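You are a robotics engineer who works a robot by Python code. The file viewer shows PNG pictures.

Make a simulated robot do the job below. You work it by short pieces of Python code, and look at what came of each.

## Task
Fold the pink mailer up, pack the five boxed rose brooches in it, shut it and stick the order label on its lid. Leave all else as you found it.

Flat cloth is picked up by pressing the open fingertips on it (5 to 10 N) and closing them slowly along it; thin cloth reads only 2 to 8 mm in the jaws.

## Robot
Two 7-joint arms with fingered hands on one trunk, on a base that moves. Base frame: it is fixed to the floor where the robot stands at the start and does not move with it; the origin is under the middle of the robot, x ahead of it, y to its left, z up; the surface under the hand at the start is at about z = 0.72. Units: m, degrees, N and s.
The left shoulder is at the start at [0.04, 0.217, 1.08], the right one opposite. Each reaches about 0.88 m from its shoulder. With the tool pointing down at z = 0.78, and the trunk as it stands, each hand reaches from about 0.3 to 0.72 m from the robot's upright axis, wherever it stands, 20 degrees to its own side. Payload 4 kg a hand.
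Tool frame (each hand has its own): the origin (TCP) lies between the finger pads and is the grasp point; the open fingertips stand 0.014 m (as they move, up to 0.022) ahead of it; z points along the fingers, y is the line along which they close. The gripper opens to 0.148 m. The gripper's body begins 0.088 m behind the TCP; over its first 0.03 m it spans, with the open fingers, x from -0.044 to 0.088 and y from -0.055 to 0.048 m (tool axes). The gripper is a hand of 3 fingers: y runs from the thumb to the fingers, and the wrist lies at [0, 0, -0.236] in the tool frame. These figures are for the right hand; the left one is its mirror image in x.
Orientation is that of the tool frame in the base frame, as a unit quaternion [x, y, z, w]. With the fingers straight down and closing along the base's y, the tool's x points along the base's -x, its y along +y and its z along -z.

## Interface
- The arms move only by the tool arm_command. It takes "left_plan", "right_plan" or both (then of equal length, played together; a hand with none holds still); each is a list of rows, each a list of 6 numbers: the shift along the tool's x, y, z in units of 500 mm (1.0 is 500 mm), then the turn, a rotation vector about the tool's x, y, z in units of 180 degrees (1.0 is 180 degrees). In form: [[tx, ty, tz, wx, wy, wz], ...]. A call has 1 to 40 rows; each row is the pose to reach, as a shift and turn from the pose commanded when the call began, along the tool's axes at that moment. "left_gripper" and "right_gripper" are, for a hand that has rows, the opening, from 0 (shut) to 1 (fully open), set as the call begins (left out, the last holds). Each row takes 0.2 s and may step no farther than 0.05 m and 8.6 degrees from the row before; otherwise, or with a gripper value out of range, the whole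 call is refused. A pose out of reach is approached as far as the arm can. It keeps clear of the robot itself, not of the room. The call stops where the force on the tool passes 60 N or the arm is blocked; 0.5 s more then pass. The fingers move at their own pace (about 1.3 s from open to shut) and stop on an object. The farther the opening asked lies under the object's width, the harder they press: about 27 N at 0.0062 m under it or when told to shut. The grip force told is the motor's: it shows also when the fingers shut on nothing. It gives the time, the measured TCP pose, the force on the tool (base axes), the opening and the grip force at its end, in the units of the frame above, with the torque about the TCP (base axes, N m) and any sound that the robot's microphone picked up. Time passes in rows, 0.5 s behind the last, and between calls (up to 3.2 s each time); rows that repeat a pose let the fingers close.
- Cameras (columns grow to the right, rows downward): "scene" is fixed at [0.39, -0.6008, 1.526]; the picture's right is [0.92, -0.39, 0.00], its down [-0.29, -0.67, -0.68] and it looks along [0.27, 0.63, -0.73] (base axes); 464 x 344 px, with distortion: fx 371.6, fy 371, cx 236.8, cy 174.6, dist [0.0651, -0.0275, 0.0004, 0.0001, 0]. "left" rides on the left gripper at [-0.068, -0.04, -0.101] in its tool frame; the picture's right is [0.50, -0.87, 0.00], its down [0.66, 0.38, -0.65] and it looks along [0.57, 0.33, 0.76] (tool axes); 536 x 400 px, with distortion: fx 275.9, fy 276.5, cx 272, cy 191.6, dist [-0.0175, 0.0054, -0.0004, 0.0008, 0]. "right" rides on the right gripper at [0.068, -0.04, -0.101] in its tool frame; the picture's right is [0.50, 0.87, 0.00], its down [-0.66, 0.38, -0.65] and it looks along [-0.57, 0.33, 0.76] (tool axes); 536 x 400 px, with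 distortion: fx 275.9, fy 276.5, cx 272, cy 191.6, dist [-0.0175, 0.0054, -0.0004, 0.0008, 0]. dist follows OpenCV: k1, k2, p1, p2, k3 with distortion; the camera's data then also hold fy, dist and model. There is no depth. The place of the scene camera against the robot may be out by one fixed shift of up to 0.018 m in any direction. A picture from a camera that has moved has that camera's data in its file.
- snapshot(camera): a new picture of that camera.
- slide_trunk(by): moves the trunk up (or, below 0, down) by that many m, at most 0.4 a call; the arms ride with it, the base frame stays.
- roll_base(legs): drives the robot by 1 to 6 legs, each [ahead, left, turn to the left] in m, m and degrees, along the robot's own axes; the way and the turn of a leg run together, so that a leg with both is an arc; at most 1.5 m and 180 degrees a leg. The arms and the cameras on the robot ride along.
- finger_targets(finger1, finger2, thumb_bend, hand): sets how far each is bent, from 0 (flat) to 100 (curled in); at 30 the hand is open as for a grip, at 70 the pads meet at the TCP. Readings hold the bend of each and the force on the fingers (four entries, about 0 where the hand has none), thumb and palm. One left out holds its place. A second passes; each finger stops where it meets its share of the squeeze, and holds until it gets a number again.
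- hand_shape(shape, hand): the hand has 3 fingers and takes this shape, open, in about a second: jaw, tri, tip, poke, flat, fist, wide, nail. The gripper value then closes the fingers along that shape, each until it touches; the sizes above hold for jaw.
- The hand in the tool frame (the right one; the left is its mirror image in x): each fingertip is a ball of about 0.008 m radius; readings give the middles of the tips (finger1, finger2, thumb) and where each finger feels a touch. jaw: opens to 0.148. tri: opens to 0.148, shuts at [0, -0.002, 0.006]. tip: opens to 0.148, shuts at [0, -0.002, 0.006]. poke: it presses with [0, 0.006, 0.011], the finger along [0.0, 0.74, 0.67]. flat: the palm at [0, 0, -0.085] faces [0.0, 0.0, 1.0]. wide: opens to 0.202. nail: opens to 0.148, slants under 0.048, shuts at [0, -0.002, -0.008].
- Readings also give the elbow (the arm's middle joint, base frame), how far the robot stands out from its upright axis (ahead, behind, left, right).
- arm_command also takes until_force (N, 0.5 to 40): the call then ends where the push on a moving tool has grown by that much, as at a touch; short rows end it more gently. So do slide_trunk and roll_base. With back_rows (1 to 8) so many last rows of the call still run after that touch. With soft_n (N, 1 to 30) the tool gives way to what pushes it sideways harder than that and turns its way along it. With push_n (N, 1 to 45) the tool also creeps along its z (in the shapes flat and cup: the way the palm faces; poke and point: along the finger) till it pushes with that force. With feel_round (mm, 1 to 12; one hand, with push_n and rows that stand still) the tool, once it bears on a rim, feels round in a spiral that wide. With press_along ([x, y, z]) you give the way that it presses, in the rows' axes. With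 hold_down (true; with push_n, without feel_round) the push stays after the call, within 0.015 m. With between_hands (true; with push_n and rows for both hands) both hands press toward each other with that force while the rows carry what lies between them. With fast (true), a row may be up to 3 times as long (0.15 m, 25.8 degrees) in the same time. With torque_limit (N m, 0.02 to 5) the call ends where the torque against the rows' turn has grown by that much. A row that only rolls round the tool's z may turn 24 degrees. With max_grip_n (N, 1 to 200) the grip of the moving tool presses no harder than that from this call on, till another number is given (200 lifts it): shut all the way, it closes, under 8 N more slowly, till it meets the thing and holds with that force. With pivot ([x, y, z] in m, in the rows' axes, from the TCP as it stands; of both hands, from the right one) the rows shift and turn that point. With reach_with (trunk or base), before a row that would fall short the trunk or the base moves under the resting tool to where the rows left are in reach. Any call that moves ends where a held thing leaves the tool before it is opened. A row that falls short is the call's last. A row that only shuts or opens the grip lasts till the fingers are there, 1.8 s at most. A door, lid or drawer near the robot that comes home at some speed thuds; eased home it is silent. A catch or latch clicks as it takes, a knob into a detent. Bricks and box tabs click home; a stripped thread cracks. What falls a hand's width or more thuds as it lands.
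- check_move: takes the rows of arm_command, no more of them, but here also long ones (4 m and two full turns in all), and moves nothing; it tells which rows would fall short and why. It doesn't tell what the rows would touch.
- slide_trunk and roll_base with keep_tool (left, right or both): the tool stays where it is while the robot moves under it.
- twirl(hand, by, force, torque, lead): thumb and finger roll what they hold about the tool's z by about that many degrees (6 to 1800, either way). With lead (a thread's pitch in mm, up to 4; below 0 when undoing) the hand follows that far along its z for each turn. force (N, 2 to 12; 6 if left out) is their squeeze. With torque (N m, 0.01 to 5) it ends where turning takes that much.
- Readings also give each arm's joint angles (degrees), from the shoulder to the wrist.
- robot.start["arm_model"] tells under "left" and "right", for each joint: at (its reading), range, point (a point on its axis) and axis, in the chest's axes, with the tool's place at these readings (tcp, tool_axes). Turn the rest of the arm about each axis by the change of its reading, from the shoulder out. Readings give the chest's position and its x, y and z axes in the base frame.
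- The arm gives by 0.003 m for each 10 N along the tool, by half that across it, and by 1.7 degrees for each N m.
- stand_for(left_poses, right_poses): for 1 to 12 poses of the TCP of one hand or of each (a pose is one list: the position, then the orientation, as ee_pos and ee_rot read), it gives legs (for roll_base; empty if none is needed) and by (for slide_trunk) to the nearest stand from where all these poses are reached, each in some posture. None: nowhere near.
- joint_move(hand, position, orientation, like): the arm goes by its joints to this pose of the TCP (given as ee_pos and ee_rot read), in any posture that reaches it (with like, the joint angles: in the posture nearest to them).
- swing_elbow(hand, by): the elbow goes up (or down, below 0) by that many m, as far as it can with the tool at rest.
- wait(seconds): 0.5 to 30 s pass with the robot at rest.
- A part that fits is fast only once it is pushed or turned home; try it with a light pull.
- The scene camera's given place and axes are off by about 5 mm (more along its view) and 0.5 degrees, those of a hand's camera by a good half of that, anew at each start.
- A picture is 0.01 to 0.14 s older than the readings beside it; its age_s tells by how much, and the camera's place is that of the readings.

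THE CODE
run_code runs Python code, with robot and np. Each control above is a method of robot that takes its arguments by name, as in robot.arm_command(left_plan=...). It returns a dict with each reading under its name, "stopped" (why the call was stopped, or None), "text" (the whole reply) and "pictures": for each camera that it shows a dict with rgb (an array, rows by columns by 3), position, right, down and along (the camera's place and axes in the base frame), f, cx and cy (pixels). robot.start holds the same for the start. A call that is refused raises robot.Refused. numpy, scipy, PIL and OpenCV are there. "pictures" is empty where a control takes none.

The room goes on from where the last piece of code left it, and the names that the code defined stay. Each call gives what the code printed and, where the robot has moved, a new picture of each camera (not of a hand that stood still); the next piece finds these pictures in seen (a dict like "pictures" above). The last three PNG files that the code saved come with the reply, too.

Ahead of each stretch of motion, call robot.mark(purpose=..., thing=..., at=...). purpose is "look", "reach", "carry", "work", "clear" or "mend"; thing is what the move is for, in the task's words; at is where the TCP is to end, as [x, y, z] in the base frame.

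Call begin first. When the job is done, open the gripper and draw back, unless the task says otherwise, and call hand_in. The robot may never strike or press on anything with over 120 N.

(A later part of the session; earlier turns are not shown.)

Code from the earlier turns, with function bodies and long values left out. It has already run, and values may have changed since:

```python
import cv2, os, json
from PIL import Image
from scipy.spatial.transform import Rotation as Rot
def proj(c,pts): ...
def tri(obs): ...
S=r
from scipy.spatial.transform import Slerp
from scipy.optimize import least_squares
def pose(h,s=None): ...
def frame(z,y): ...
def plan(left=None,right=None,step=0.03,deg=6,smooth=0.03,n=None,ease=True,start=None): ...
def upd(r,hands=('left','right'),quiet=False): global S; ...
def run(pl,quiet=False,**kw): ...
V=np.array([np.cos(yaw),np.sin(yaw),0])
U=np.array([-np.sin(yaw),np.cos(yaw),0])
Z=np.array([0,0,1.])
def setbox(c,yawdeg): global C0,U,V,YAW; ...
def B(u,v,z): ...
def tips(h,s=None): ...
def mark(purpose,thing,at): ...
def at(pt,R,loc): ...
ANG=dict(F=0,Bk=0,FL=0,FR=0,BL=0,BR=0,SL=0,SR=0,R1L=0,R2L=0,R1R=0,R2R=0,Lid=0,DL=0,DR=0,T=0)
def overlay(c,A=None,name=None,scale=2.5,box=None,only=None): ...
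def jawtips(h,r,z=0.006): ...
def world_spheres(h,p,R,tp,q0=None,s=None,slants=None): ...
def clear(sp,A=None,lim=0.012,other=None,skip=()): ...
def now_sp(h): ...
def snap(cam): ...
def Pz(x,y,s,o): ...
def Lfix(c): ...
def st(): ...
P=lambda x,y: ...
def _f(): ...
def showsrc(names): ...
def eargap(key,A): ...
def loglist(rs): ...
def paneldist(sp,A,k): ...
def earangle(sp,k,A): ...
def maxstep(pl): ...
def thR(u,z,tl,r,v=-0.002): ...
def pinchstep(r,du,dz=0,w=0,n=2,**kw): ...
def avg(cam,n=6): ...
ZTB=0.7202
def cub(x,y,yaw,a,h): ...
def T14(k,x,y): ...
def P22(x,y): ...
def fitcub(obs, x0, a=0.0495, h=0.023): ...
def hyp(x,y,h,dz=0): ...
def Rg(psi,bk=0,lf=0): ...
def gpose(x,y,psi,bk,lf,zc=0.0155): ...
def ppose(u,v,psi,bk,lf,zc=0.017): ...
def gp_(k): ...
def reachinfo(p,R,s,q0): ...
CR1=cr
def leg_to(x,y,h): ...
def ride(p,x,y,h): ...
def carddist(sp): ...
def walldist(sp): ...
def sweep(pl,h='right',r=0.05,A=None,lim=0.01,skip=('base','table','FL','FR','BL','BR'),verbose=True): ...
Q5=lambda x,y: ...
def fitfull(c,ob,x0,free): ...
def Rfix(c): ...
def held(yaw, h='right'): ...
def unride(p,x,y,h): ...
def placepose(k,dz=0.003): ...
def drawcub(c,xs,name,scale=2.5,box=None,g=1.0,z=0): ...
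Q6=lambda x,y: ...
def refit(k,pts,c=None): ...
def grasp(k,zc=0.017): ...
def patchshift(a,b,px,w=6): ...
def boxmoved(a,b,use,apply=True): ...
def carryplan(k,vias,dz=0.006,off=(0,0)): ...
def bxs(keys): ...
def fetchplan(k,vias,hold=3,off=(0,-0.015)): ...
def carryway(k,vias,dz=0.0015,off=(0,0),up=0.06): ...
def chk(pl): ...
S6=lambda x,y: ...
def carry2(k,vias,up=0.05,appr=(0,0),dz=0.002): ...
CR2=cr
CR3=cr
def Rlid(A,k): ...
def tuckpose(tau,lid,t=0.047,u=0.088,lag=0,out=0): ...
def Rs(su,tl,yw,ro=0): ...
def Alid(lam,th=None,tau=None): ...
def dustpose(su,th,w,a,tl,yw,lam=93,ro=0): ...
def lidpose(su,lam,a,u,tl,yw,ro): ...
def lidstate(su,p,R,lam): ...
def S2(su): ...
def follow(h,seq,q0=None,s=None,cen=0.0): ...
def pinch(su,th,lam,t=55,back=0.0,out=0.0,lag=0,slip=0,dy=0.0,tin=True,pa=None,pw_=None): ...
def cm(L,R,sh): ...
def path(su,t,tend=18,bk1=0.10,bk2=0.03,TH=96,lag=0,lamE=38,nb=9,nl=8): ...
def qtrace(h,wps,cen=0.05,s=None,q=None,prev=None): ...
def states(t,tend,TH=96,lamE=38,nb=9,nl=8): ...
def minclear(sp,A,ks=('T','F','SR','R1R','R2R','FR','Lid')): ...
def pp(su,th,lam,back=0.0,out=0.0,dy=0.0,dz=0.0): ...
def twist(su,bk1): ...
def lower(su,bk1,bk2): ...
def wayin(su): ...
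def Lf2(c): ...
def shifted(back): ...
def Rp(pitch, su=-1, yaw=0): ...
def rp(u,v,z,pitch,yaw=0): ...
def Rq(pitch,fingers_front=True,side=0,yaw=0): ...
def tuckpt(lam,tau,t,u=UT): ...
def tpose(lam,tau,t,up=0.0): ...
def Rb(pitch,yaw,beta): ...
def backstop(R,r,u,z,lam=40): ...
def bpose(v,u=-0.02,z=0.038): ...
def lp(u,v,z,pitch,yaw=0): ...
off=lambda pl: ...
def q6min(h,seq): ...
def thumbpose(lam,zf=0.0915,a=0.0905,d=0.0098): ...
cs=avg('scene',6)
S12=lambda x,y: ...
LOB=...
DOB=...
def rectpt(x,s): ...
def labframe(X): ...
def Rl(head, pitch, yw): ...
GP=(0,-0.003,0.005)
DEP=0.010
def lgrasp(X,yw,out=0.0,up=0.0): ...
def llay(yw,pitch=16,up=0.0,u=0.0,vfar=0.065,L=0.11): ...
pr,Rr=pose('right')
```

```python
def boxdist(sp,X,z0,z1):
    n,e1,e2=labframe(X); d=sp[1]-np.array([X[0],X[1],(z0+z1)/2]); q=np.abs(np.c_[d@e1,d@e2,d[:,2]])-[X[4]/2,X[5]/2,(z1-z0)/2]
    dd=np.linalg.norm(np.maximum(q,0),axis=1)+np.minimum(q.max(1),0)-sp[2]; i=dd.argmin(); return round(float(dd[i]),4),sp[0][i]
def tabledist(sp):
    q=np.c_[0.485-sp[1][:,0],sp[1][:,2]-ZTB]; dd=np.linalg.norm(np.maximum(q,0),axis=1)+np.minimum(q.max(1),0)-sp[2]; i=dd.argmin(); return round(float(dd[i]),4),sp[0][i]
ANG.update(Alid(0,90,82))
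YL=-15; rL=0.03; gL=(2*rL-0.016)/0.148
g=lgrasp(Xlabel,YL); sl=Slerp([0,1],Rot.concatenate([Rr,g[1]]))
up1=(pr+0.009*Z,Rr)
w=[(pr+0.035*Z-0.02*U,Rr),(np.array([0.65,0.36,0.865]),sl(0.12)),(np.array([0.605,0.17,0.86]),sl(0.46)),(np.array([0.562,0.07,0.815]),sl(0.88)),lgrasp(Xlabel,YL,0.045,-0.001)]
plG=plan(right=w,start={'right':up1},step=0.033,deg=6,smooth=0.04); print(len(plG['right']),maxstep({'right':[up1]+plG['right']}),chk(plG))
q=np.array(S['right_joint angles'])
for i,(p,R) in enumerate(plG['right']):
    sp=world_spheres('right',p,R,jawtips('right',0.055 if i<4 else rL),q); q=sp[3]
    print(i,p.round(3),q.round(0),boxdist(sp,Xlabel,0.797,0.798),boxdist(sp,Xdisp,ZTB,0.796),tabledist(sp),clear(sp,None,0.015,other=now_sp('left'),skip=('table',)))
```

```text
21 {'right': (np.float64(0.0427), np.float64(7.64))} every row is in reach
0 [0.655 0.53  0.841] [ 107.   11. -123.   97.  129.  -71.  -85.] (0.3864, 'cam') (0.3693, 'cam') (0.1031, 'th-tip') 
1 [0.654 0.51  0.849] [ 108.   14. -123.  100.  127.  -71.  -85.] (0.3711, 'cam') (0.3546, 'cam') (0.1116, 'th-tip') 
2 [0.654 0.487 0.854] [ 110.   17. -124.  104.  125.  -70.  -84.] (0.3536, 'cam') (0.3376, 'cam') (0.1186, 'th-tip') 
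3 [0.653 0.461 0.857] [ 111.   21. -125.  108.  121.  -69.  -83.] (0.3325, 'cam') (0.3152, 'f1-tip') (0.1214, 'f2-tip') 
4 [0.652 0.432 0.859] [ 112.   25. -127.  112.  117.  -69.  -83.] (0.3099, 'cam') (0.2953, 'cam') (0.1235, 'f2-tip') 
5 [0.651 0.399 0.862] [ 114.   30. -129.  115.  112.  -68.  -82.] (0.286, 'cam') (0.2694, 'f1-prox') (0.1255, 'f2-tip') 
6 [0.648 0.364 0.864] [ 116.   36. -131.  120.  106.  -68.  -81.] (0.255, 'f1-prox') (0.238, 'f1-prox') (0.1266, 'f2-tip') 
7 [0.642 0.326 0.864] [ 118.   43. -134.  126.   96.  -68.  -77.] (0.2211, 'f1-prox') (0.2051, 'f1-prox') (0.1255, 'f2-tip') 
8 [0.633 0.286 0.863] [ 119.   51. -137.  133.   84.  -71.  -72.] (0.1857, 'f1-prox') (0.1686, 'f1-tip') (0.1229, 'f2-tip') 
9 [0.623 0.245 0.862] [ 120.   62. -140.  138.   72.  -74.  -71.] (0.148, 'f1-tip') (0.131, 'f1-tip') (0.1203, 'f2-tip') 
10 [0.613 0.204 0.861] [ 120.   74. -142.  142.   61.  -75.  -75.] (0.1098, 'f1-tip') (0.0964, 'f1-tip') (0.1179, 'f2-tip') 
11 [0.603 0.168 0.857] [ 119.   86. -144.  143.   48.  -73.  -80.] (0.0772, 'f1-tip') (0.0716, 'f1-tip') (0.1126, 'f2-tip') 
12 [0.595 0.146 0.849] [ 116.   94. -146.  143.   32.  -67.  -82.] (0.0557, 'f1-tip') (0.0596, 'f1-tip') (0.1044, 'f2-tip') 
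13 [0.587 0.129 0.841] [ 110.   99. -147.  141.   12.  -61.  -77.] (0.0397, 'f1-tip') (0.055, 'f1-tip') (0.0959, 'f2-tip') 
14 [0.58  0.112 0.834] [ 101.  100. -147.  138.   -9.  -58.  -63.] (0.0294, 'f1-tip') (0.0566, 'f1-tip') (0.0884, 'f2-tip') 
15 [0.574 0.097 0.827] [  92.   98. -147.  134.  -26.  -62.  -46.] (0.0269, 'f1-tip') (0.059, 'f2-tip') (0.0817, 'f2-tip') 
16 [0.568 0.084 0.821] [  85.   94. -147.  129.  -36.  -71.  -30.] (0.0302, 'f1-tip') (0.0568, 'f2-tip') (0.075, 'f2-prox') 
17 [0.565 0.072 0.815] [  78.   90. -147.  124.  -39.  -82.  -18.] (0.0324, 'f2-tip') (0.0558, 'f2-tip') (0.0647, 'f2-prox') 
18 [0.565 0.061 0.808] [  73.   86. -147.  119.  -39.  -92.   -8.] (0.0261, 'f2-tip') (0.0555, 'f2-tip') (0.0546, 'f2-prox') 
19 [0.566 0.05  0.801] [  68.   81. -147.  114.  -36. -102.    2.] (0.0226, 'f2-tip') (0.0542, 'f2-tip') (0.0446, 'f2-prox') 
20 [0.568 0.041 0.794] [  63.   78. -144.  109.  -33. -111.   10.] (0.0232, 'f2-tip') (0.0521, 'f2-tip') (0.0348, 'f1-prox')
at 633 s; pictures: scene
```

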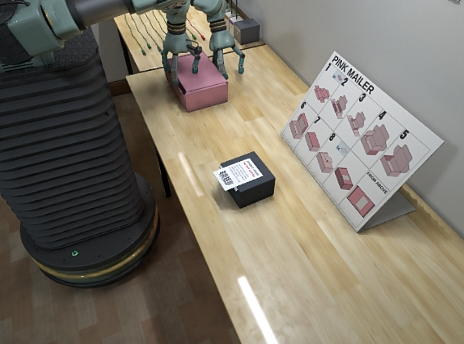

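```python
mark('clear','the pink mailer\'s lid',up1[0])
r=run(plan(right=[up1],n=2)); st()
if S['right_finger forces'][4]<0.5 and not r['stopped']:
    mark('reach','the order label',lgrasp(Xlabel,YL)[0])
    r=run(plG,right_gripper=gL); st()
cl=Lf2(Lfix(snap('left'))); cr=Rfix(avg('right',4)); cs=avg('scene',6)
def drawrect(c,Xs,name,s=2.5):
    im=np.ascontiguousarray(cv2.resize(c['rgb'],None,fx=s,fy=s,interpolation=cv2.INTER_CUBIC))
    for X in Xs:
        W=np.array([rectpt(X,k) for k in ((-1,1),(-1,-1),(1,-1),(1,1),(-1,1))])
        for a,b in zip(W[:-1],W[1:]):
            uv=(proj(c,np.linspace(a,b,10))+0.5)*s-0.5; cv2.polylines(im,[(uv*16).astype(np.int32)],False,(255,255,0),1,cv2.LINE_AA,4)
    Image.fromarray(im).save(name)
drawrect(cr,[Xlabel,Xdisp],'r.png')
overlay(cl,None,'l.png',only=['Lid','Bk'])
Image.fromarray(cv2.resize(cs['rgb'][20:125,150:250],None,fx=10,fy=10,interpolation=cv2.INTER_CUBIC)).save('s2.png')
```

```text
t 633.7 stopped: None {}
  right pos [0.6525, 0.5427, 0.8226] F [0.6, 0.5, -0.5] M [-0.02, 0.04, -0.02] w 0.0938 gf 0.0 ff [0.0, 0.0, 0.1, 0.0, 0.1, 0.0] q [104.5, 8.9, -122.7, 95.7, 127.4, -70.4, -84.4]
   | right joints allow a turn about the tool's z of: [280.0, -130.0]
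t 633.7 None []
l F [-0.3  1.  -0.7] ff [0.0, 0.2, 0.1, 0.0, 0.0, 0.0] tips [[0.0159, 0.1111, 0.0209], [-0.0524, 0.1032, 0.0563], [-0.0236, 0.1746, 0.044]] touch []
r F [ 0.5  0.6 -0.5] ff [0.0, 0.0, 0.1, 0.0, 0.1, 0.0] tips [[-0.0613, -0.0887, 0.0964], [0.0338, -0.0867, 0.0963], [-0.0143, -0.0053, 0.0906]] touch []
t 639.4 stopped: None {}
  right pos [0.5668, 0.0423, 0.7943] F [0.9, 0.0, -0.4] M [0.0, 0.03, -0.04] w 0.0443 gf 0.0 ff [0.1, 0.1, 0.0, 0.1, 0.0, 0.0] q [50.2, 80.4, -129.0, 109.7, -37.1, -105.7, 5.3]
   | right joints allow a turn about the tool's z of: [170.0, -180.0]
t 639.4 None []
l F [-0.5  0.9  0.1] ff [0.1, 0.3, 0.1, 0.0, 0.0, 0.0] tips [[0.0162, 0.1095, 0.0208], [-0.0516, 0.1022, 0.0578], [-0.0232, 0.173, 0.0439]] touch []
r F [-0.   0.9 -0.4] ff [0.1, 0.1, 0.0, 0.1, 0.0, 0.0] tips [[-0.5383, -0.155, 0.0567], [-0.4881, -0.146, 0.0582], [-0.512, -0.1499, 0.1021]] touch []
at 639 s; pictures: scene, right, r.png, l.png, s2.png
```

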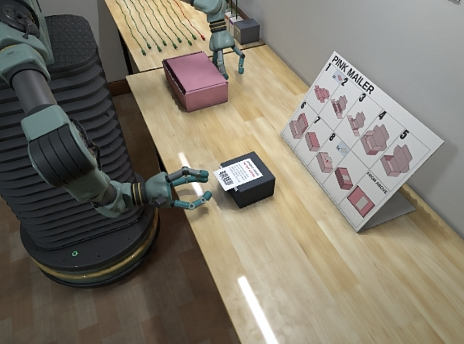

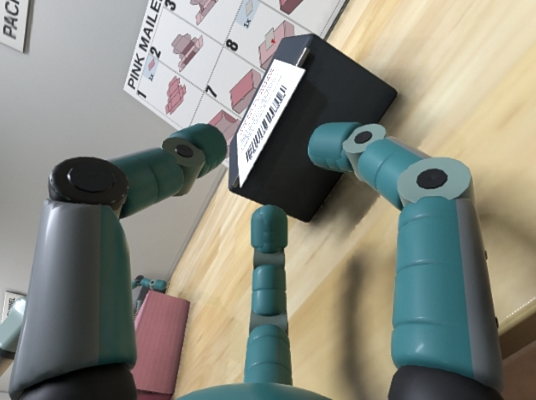

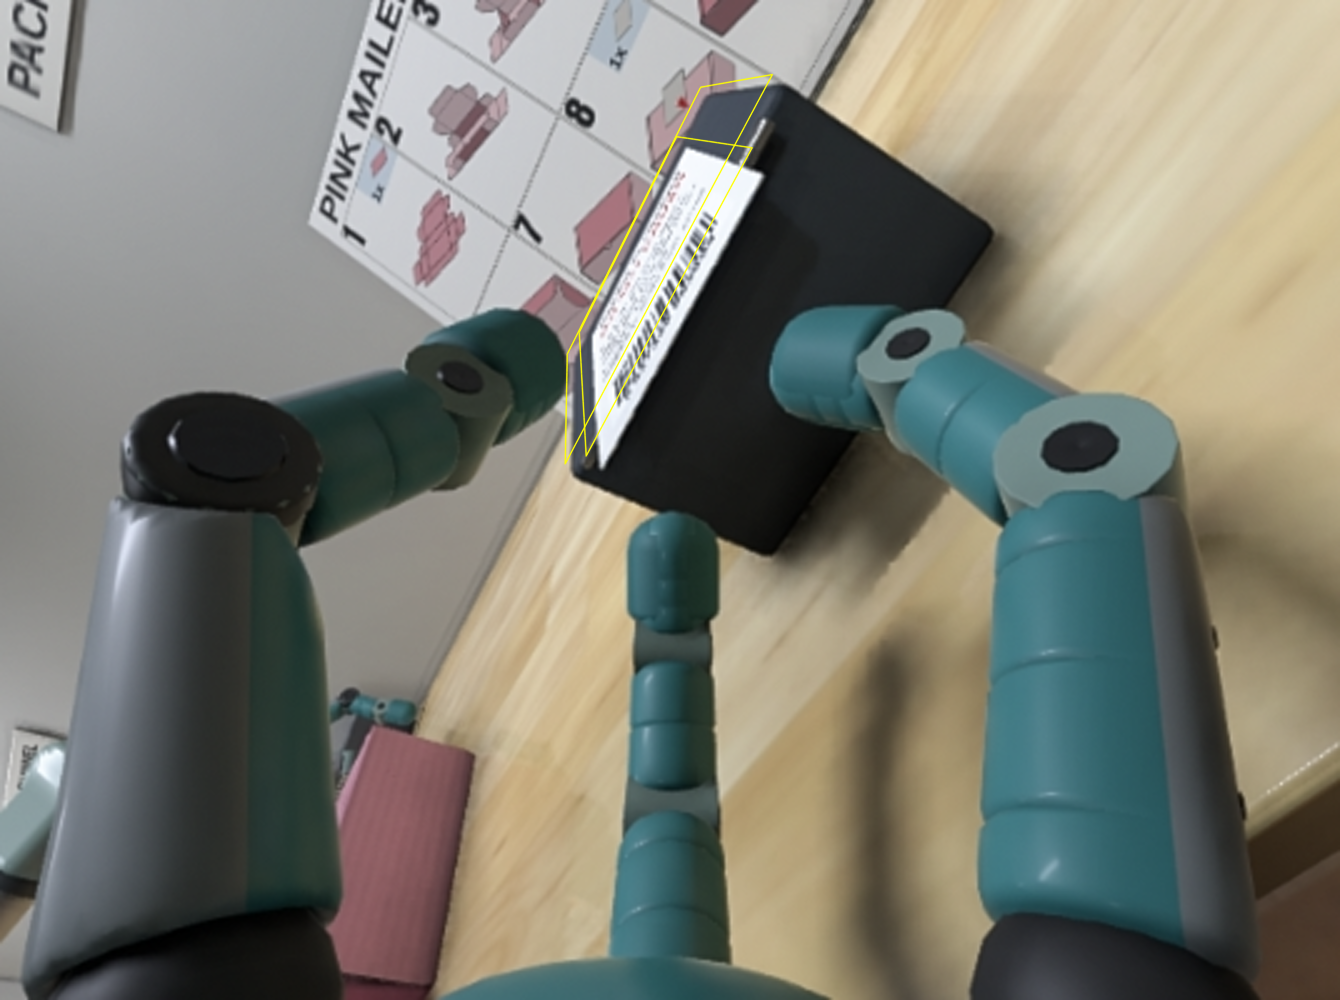

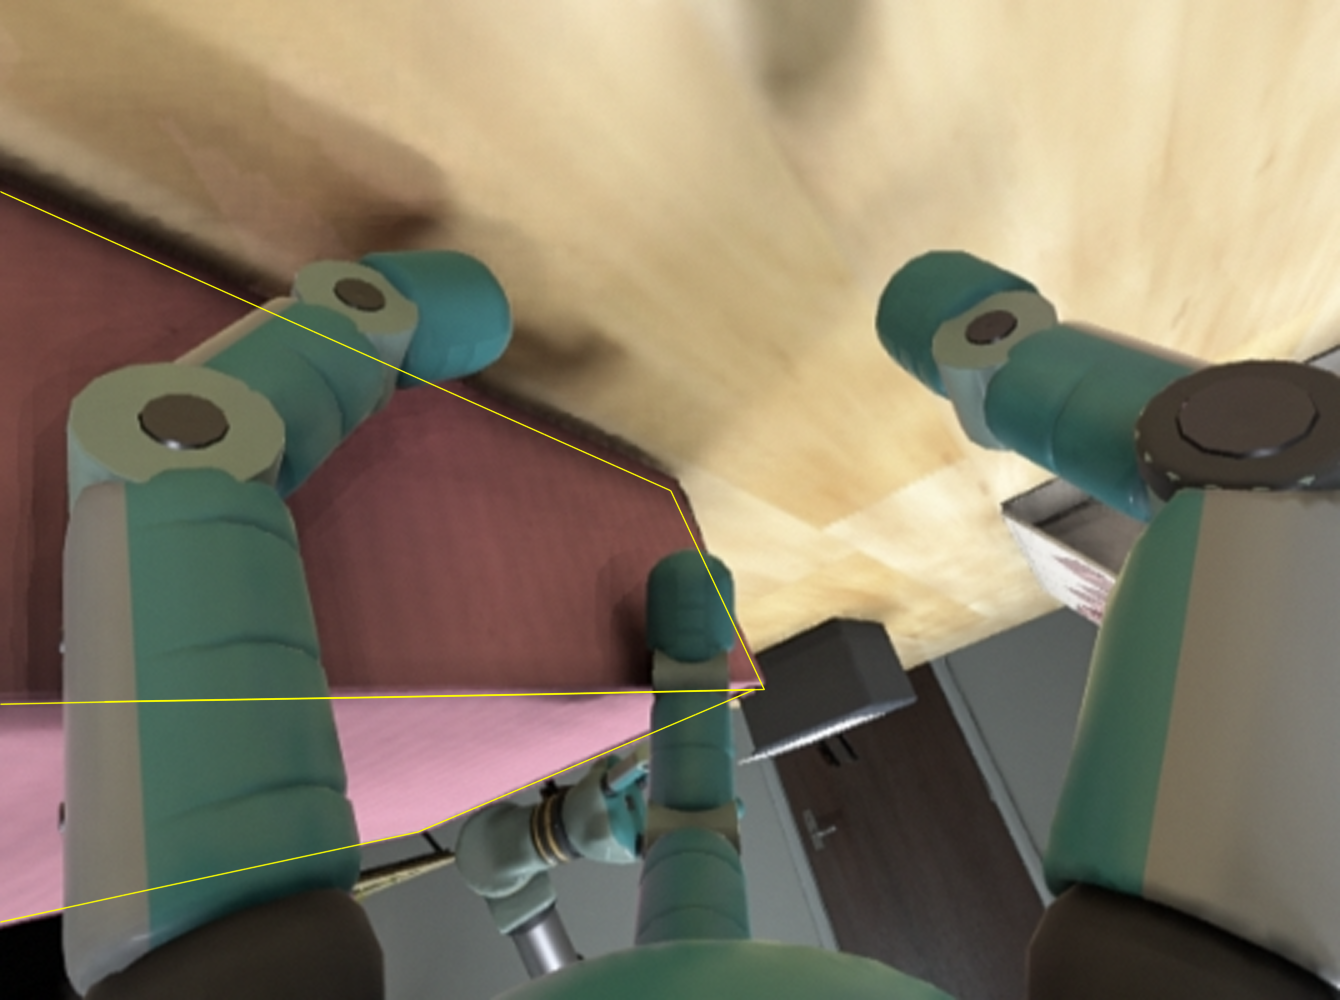

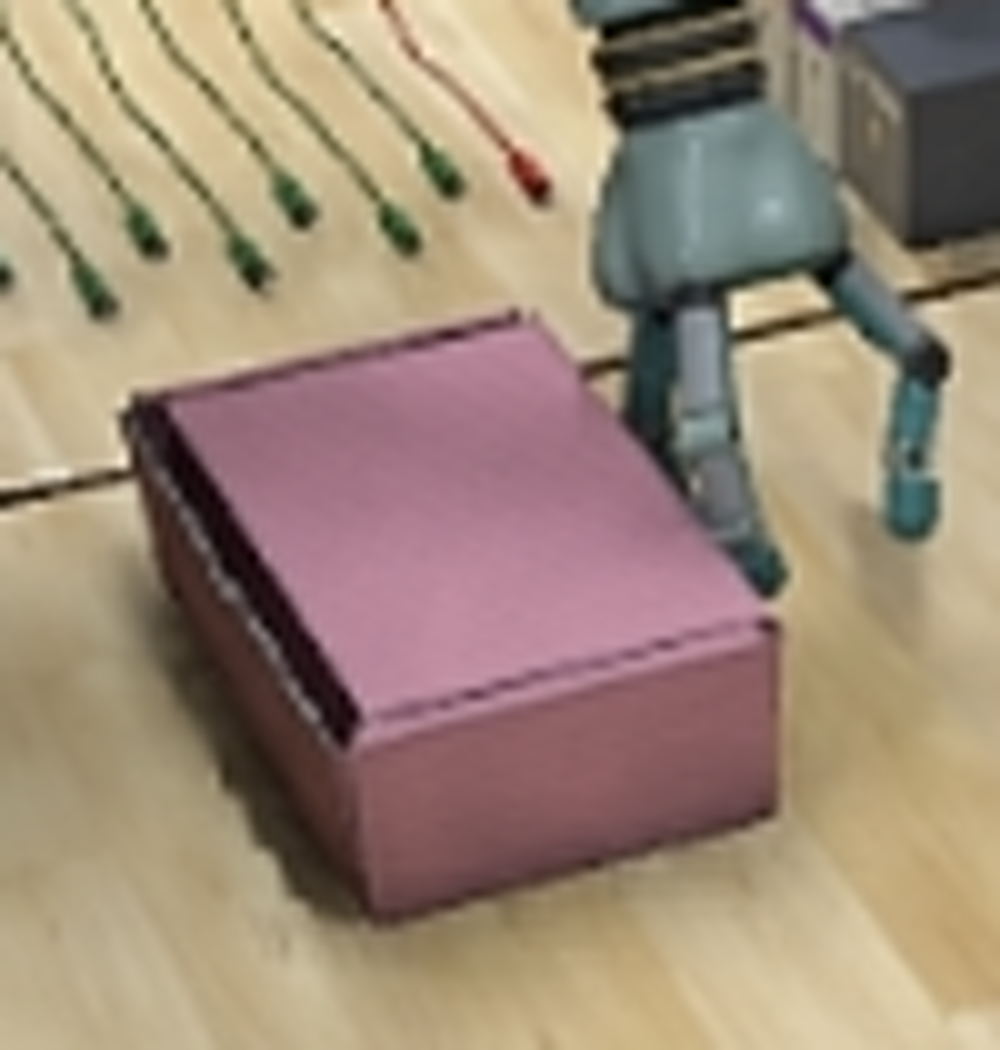

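```python
CR4=cr
L4=[(CR4,P(763,173),(-1,-1)),(CR4,P(601,469),(-1,1)),(CR4,P(687,148),(1,-1)),(CR4,P(592,338),(1,1))]
D4=[(CR4,P(994,236),(-1,-1,0)),(CR4,P(772,557),(-1,1,0)),(CR4,P(784,83),(-1,-1,1)),(CR4,P(571,471),(-1,1,1)),(CR4,P(712,92),(1,-1,1))]
def camadj(c,x):  # turn (camera axes) and shift (tool-fixed axes)
    M=np.c_[c['right'],c['down'],c['along']]; M2=M@Rot.from_rotvec(np.radians(x[:3])).as_matrix()
    return dict(c,right=M2[:,0],down=M2[:,1],along=M2[:,2],position=np.array(c['position'])+M@np.array(x[3:6])/1000)
def f(x):
    Xl,Xd,xr,xs=x[:6],x[6:12],x[12:18],x[18:24]; e=[]
    for X,OB in ((Xl,LOB+L4),(Xd,DOB+D4)):
        for c,px,s in OB:
            c2=camadj(c,xr if c['f']<300 else xs); e+=list(proj(c2,[rectpt(X,s)])[0]-px)
    return np.r_[e,xr[:3]/0.4,xr[3:]/2.5,xs[:3]/0.3,xs[3:]/4]
o=least_squares(f,np.r_[Xlabel,Xdisp,np.zeros(12)],x_scale=([1e-3]*3+[1]+[1e-3]*2)*2+[1]*12)
print(o.x[:6].round(4),o.x[6:12].round(4),o.x[12:18].round(2),o.x[18:].round(2)); print(o.fun.round(1))
XL2,XD2,xr=o.x[:6],o.x[6:12],o.x[12:18]
print('near edge',labframe(XL2)[0].round(4),'face',labframe(XD2)[0].round(4))
im=np.ascontiguousarray(cv2.resize(CR4['rgb'],None,fx=2.5,fy=2.5,interpolation=cv2.INTER_CUBIC))
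for c,col in ((CR4,(255,255,0)),(camadj(CR4,xr),(255,0,0))):
    for t in tips('right'):
        uv=(proj(c,[t])[0]+0.5)*2.5-0.5; rad=0.008*275.9/np.linalg.norm(t-c['position'])*2.5; cv2.circle(im,tuple(int(v) for v in uv),int(rad),col,1,cv2.LINE_AA)
Image.fromarray(im[200:750,350:1050]).resize((1400,1100),Image.BICUBIC).save('r.png')
```

```text
[0.6616 0.036  0.7959 5.2987 0.1138 0.0773] [0.6921 0.038  0.7934 4.6524 0.1058 0.1181] [ 0.38 -0.54  0.28  0.41 -1.3  -4.15] [-0.05 -0.07  0.11 -0.9   0.12 -0.95]
[-0.4 -0.7 -0.3 -0.4  0.1  0.3 -0.7 -0.2 -0.  -0.3  0.5  0.4 -0.2 -2.3
  1.3  1.5  0.1 -1.3 -2.9 -0.8 -0.  -1.4 -0.1 -0.2 -0.4  0.6 -0.4  0.8
 -0.2 -0.4  0.7  0.2  0.2  0.4  0.1 -0.3  0.2  0.5  0.   0.7 -0.1 -0.3
 -0.6  0.2  0.5  0.9  0.6 -1.  -1.1 -0.3  1.2  0.8 -0.7  0.4 -1.  -0.5
  0.2  1.9  1.5 -1.6  0.2 -0.5 -0.8  0.8  1.7  1.2 -0.9  1.   0.9 -1.4
  0.7  0.2 -0.5 -1.7 -0.2 -0.2  0.4 -0.2  0.  -0.2]
near edge [0.605  0.0307 0.7959] face [0.6394 0.0337 0.7934]
at 639 s; pictures: r.png
```

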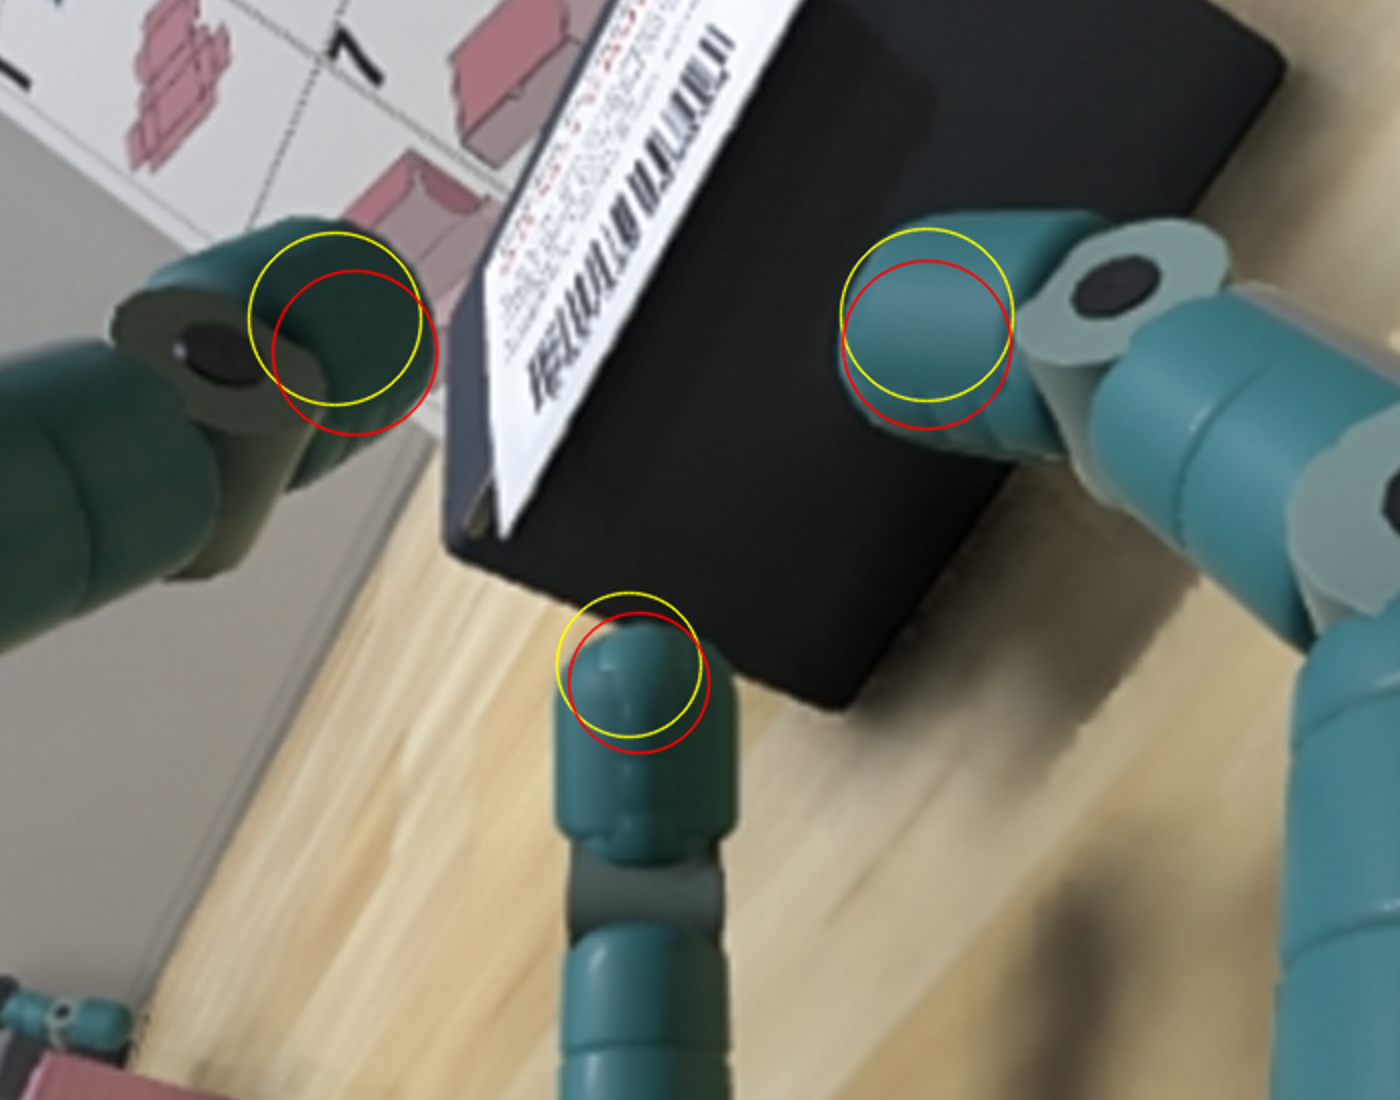

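```python
def Rf2(c): return camadj(Rfix(c),xr)
XL2=XL2.copy(); XL2[2]=0.7956
gp=lgrasp(XL2,YL); pl=plan(right=[lgrasp(XL2,YL,0.012,-0.0015),gp],step=0.009,deg=4,smooth=0.008); print(len(pl['right']))
mark('reach','the order label',gp[0])
r=run(pl,right_gripper=(2*0.026-0.016)/0.148); st()
print('err',(pose('right')[0]-gp[0]).round(4))
cr=Rf2(snap('right')); drawrect(cr,[XL2,XD2],'r.png')
```

```text
5
t 641.0 stopped: None {}
  right pos [0.6107, 0.0321, 0.7908] F [0.2, -0.2, 0.1] M [-0.01, 0.02, 0.02] w 0.0381 gf 0.1 ff [0.0, 0.0, 0.1, 0.0, 0.0, 0.0] q [48.3, 79.1, -119.9, 104.8, -39.3, -95.6, 1.9]
   | right joints allow a turn about the tool's z of: [170.0, -180.0]
t 641.0 None []
l F [ 0.7 -0.1 -0.9] ff [0.0, 0.2, 0.0, 0.0, 0.0, 0.0] tips [[0.0161, 0.1094, 0.0209], [-0.0516, 0.1014, 0.0569], [-0.0233, 0.1729, 0.044]] touch []
r F [-0.2  0.2  0.1] ff [0.0, 0.0, 0.1, 0.0, 0.0, 0.0] tips [[-0.5452, -0.1117, 0.0561], [-0.5015, -0.1032, 0.0559], [-0.5229, -0.1067, 0.0945]] touch []
err [ 0.0007 -0.0004 -0.0018]
at 641 s; pictures: scene, right, r.png
```

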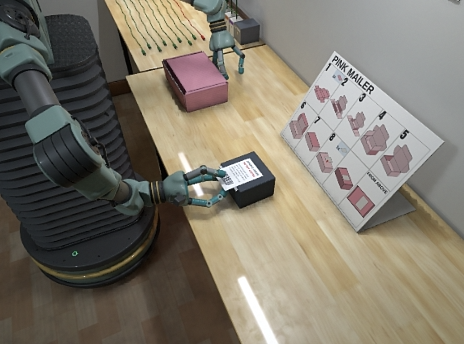

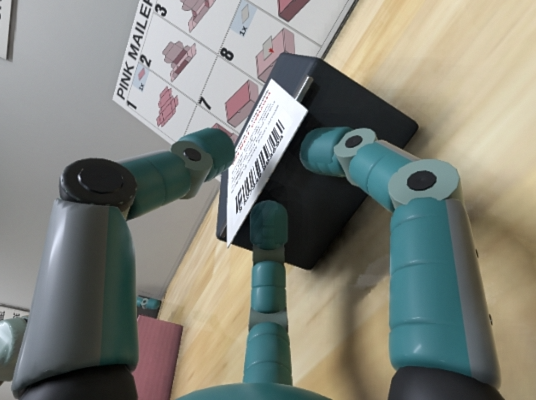

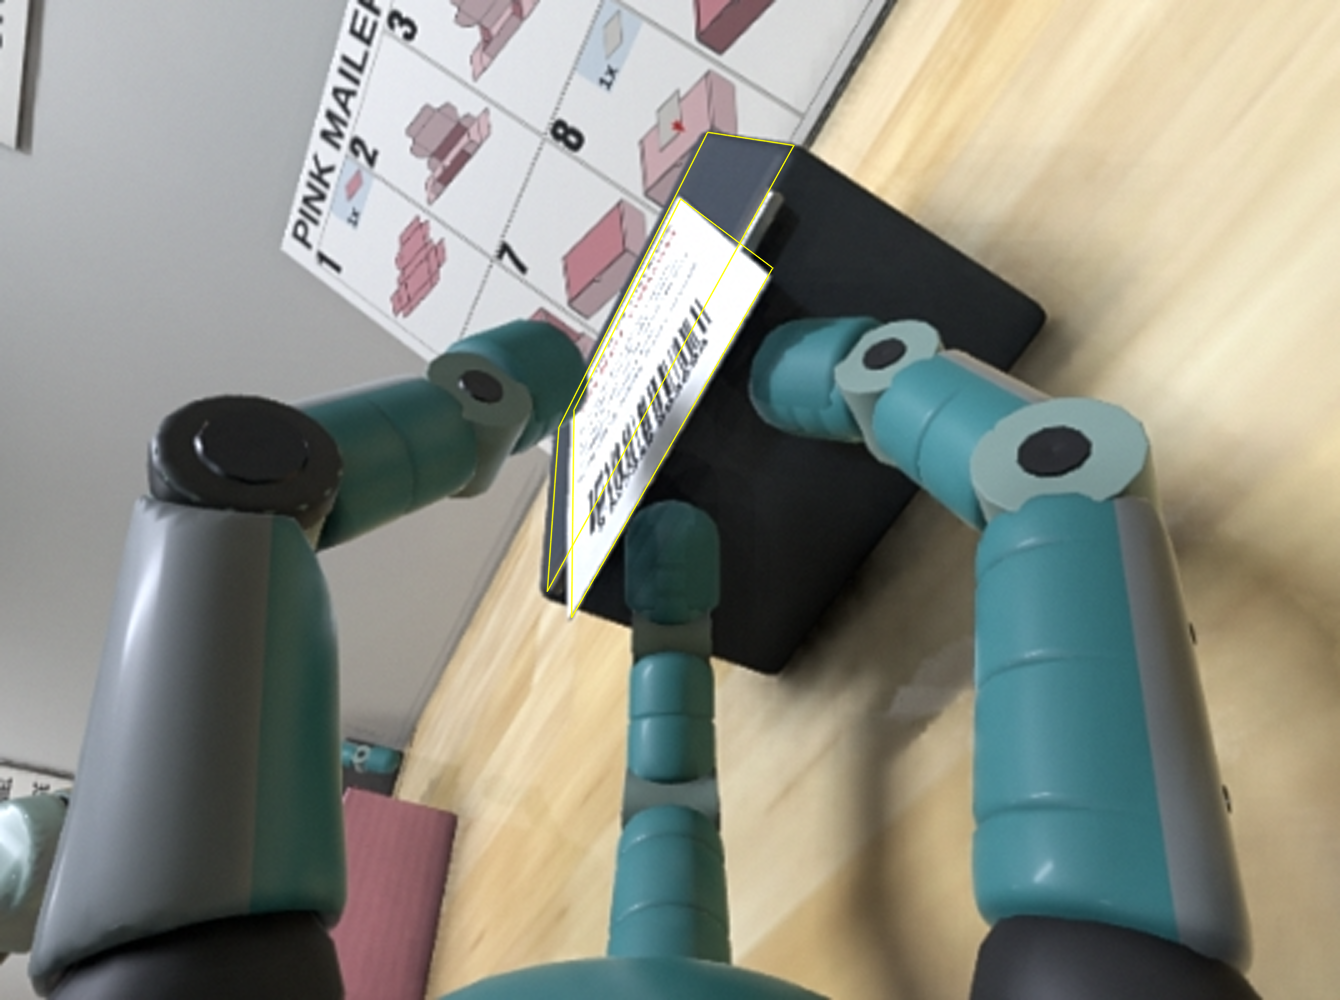

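```python
p,R=pose('right'); pl={'right':[(p+0.002*Z,R)]*2}
r=run(pl,right_gripper=0.0,max_grip_n=12)
if S['right_gripper_width']>0.005 or S['right_gripper_force']<8:
    r=upd(robot.arm_command(right_plan=[[0]*6],right_gripper=0.0,max_grip_n=12),('right',))
st(); print(S['right_fingertips'])
cr=Rf2(snap('right')); drawrect(cr,[XL2,XD2],'r.png')
```

```text
t 642.1 stopped: None {}
  right pos [0.6111, 0.0314, 0.7943] F [0.0, 0.4, 0.7] M [0.05, 0.04, 0.0] w 0.0155 gf 0.1 ff [0.0, 0.0, 0.0, 0.0, 0.0, 0.1] q [48.5, 79.4, -119.8, 105.2, -39.4, -95.2, 1.5]
   | right joints allow a turn about the tool's z of: [170.0, -180.0]
t 643.1 stopped: None {}
  right pos [0.6116, 0.0314, 0.7942] F [1.4, -0.3, 1.6] M [-0.02, 0.02, 0.03] w 0.0013 gf 12.0 ff [0.0, 0.0, 0.1, 0.0, 10.0, 0.1] q [48.6, 79.4, -119.8, 105.2, -39.4, -95.2, 1.4]
   | left_mean force: [0.28, 0.02, -0.05]
   | right_mean force: [0.11, 0.17, 0.32]
   | right_touch: [-, -, [-0.0003, -0.0012, 0.005]]
   | right joints allow a turn about the tool's z of: [170.0, -180.0]
t 643.1 None []
l F [-0.1  0.2  0.1] ff [0.1, 0.1, 0.0, 0.0, 0.0, 0.1] tips [[0.0161, 0.1096, 0.0206], [-0.0516, 0.1016, 0.0566], [-0.0233, 0.1731, 0.0437]] touch []
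r F [-0.3  1.4  1.6] ff [0.0, 0.0, 0.1, 0.0, 10.0, 0.1] tips [[-0.5297, -0.1077, 0.0679], [-0.5194, -0.1059, 0.0676], [-0.5246, -0.1064, 0.079]] touch [None, None, [-0.524, -0.1068, 0.0734]]
[[0.0054, 0.0043, 0.0052], [-0.005, 0.0046, 0.0051], [0.0002, -0.0068, 0.0055]]
at 643 s; pictures: scene, right, r.png
```

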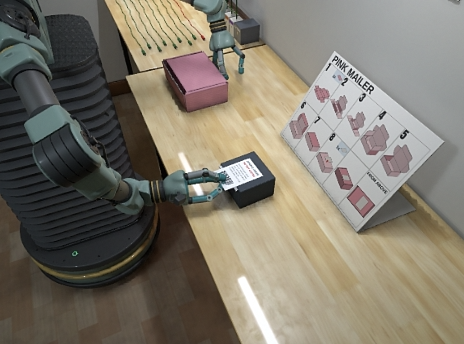

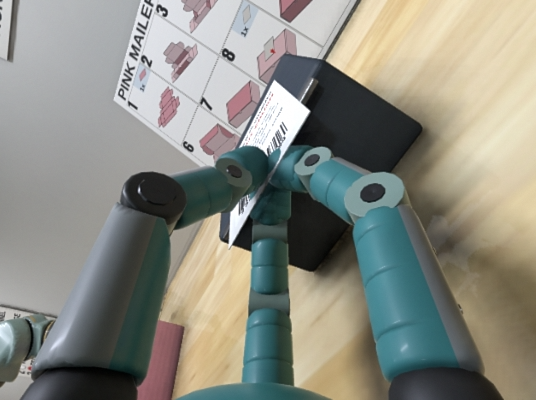

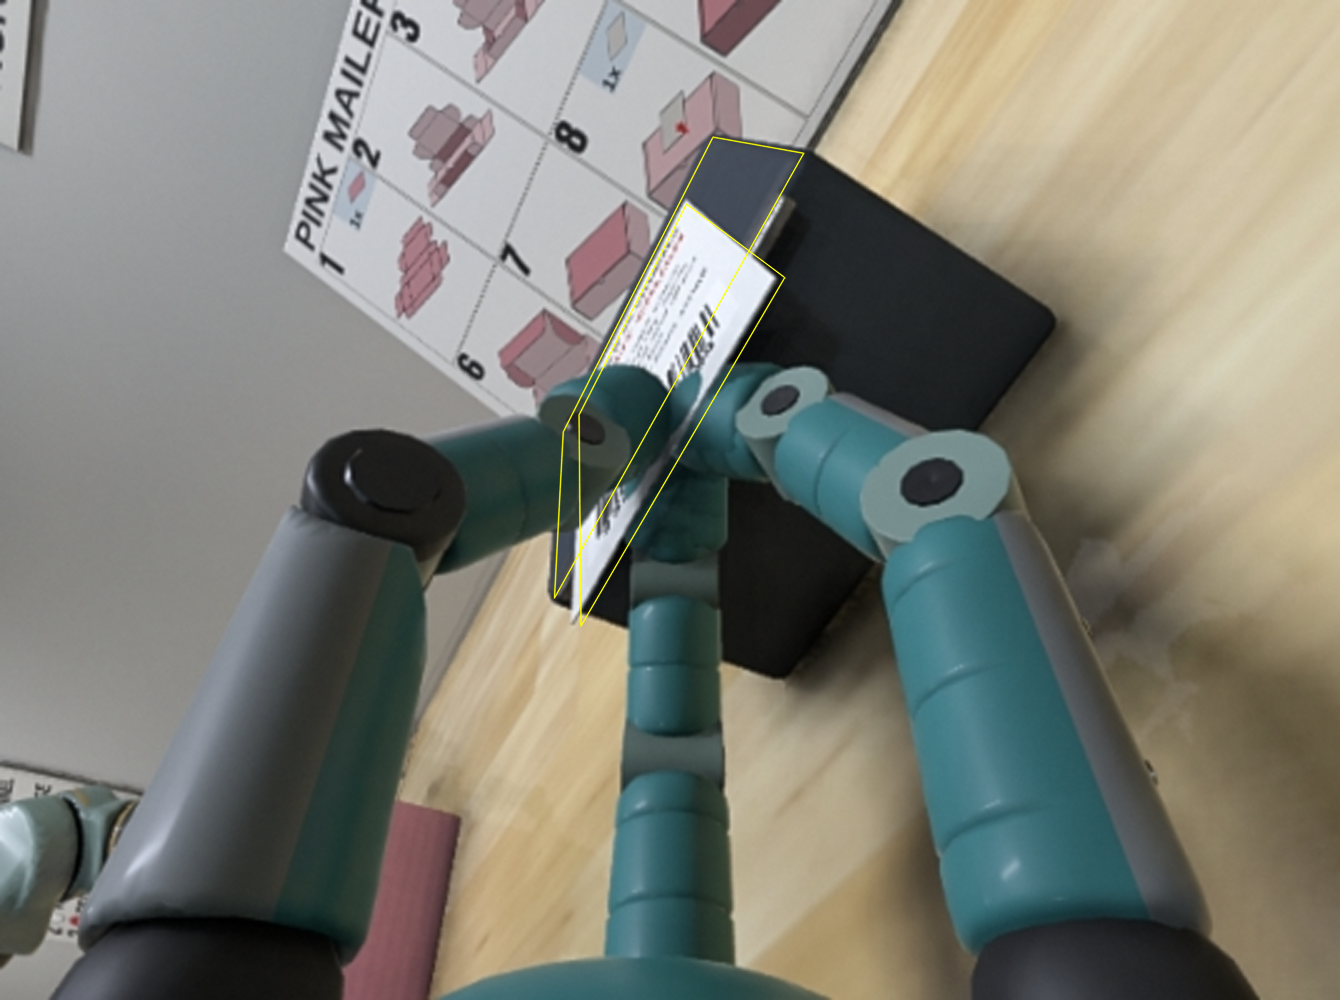

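```python
p,R=pose('right'); n_,e1,e2=labframe(XL2)
LABT=np.array([R.inv().apply(rectpt(XL2,k)+0.0008*Z-p) for k in ((-1,1),(-1,-1),(1,-1),(1,1))]); print(LABT.round(4))
pl=plan(right=[(p-0.014*e1+0.006*Z,R),(p-0.022*e1+0.026*Z,R)],step=0.006,deg=4,smooth=0.008)
mark('carry','the order label',llay(YL)[0])
r=run(pl,until_force=7); st()
def drawlab(c,name,W=None,s=2.5,box=None):
    p,R=pose('right'); W=p+R.apply(LABT) if W is None else W; W=np.r_[W,W[:1]]; x0,y0,x1,y1=box or (0,0,999,999)
    im=np.ascontiguousarray(cv2.resize(c['rgb'][y0:y1,x0:x1],None,fx=s,fy=s,interpolation=cv2.INTER_CUBIC))
    for a,b in zip(W[:-1],W[1:]):
        uv=(proj(c,np.linspace(a,b,10))-[x0,y0]+0.5)*s-0.5; cv2.polylines(im,[(uv*16).astype(np.int32)],False,(255,255,0),1,cv2.LINE_AA,4)
    Image.fromarray(im).save(name)
cr=Rf2(snap('right')); cs=avg('scene',6); drawlab(cr,'r.png'); drawlab(cs,'s.png',s=10,box=(180,135,290,220))
```

```text
[[-0.0356 -0.0021 -0.0162]
 [ 0.0391 -0.0023  0.0034]
 [ 0.0103 -0.0022  0.1135]
 [-0.0645 -0.0021  0.0939]]
t 645.4 stopped: None {}
  right pos [0.5888, 0.0295, 0.8193] F [0.4, -0.5, -0.3] M [0.0, 0.04, 0.0] w 0.001 gf 12.3 ff [0.1, 0.1, 0.0, 0.0, 11.1, 0.0] q [48.7, 84.9, -119.6, 111.3, -41.9, -94.3, -0.6]
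   | right_touch: [-, -, [-0.0001, -0.0018, 0.0047]]
   | right joints allow a turn about the tool's z of: [170.0, -170.0]
t 645.4 None []
l F [ 0.8  0.1 -0.4] ff [0.1, 0.1, 0.0, 0.1, 0.0, 0.0] tips [[0.0162, 0.1095, 0.0208], [-0.0515, 0.1015, 0.0568], [-0.0232, 0.173, 0.0439]] touch []
r F [-0.5  0.4 -0.3] ff [0.1, 0.1, 0.0, 0.0, 11.1, 0.0] tips [[-0.5311, -0.1305, 0.093], [-0.5208, -0.1287, 0.0927], [-0.526, -0.1293, 0.1041]] touch [None, None, [-0.5256, -0.13, 0.0991]]
at 645 s; pictures: scene, right, r.png, s.png
```

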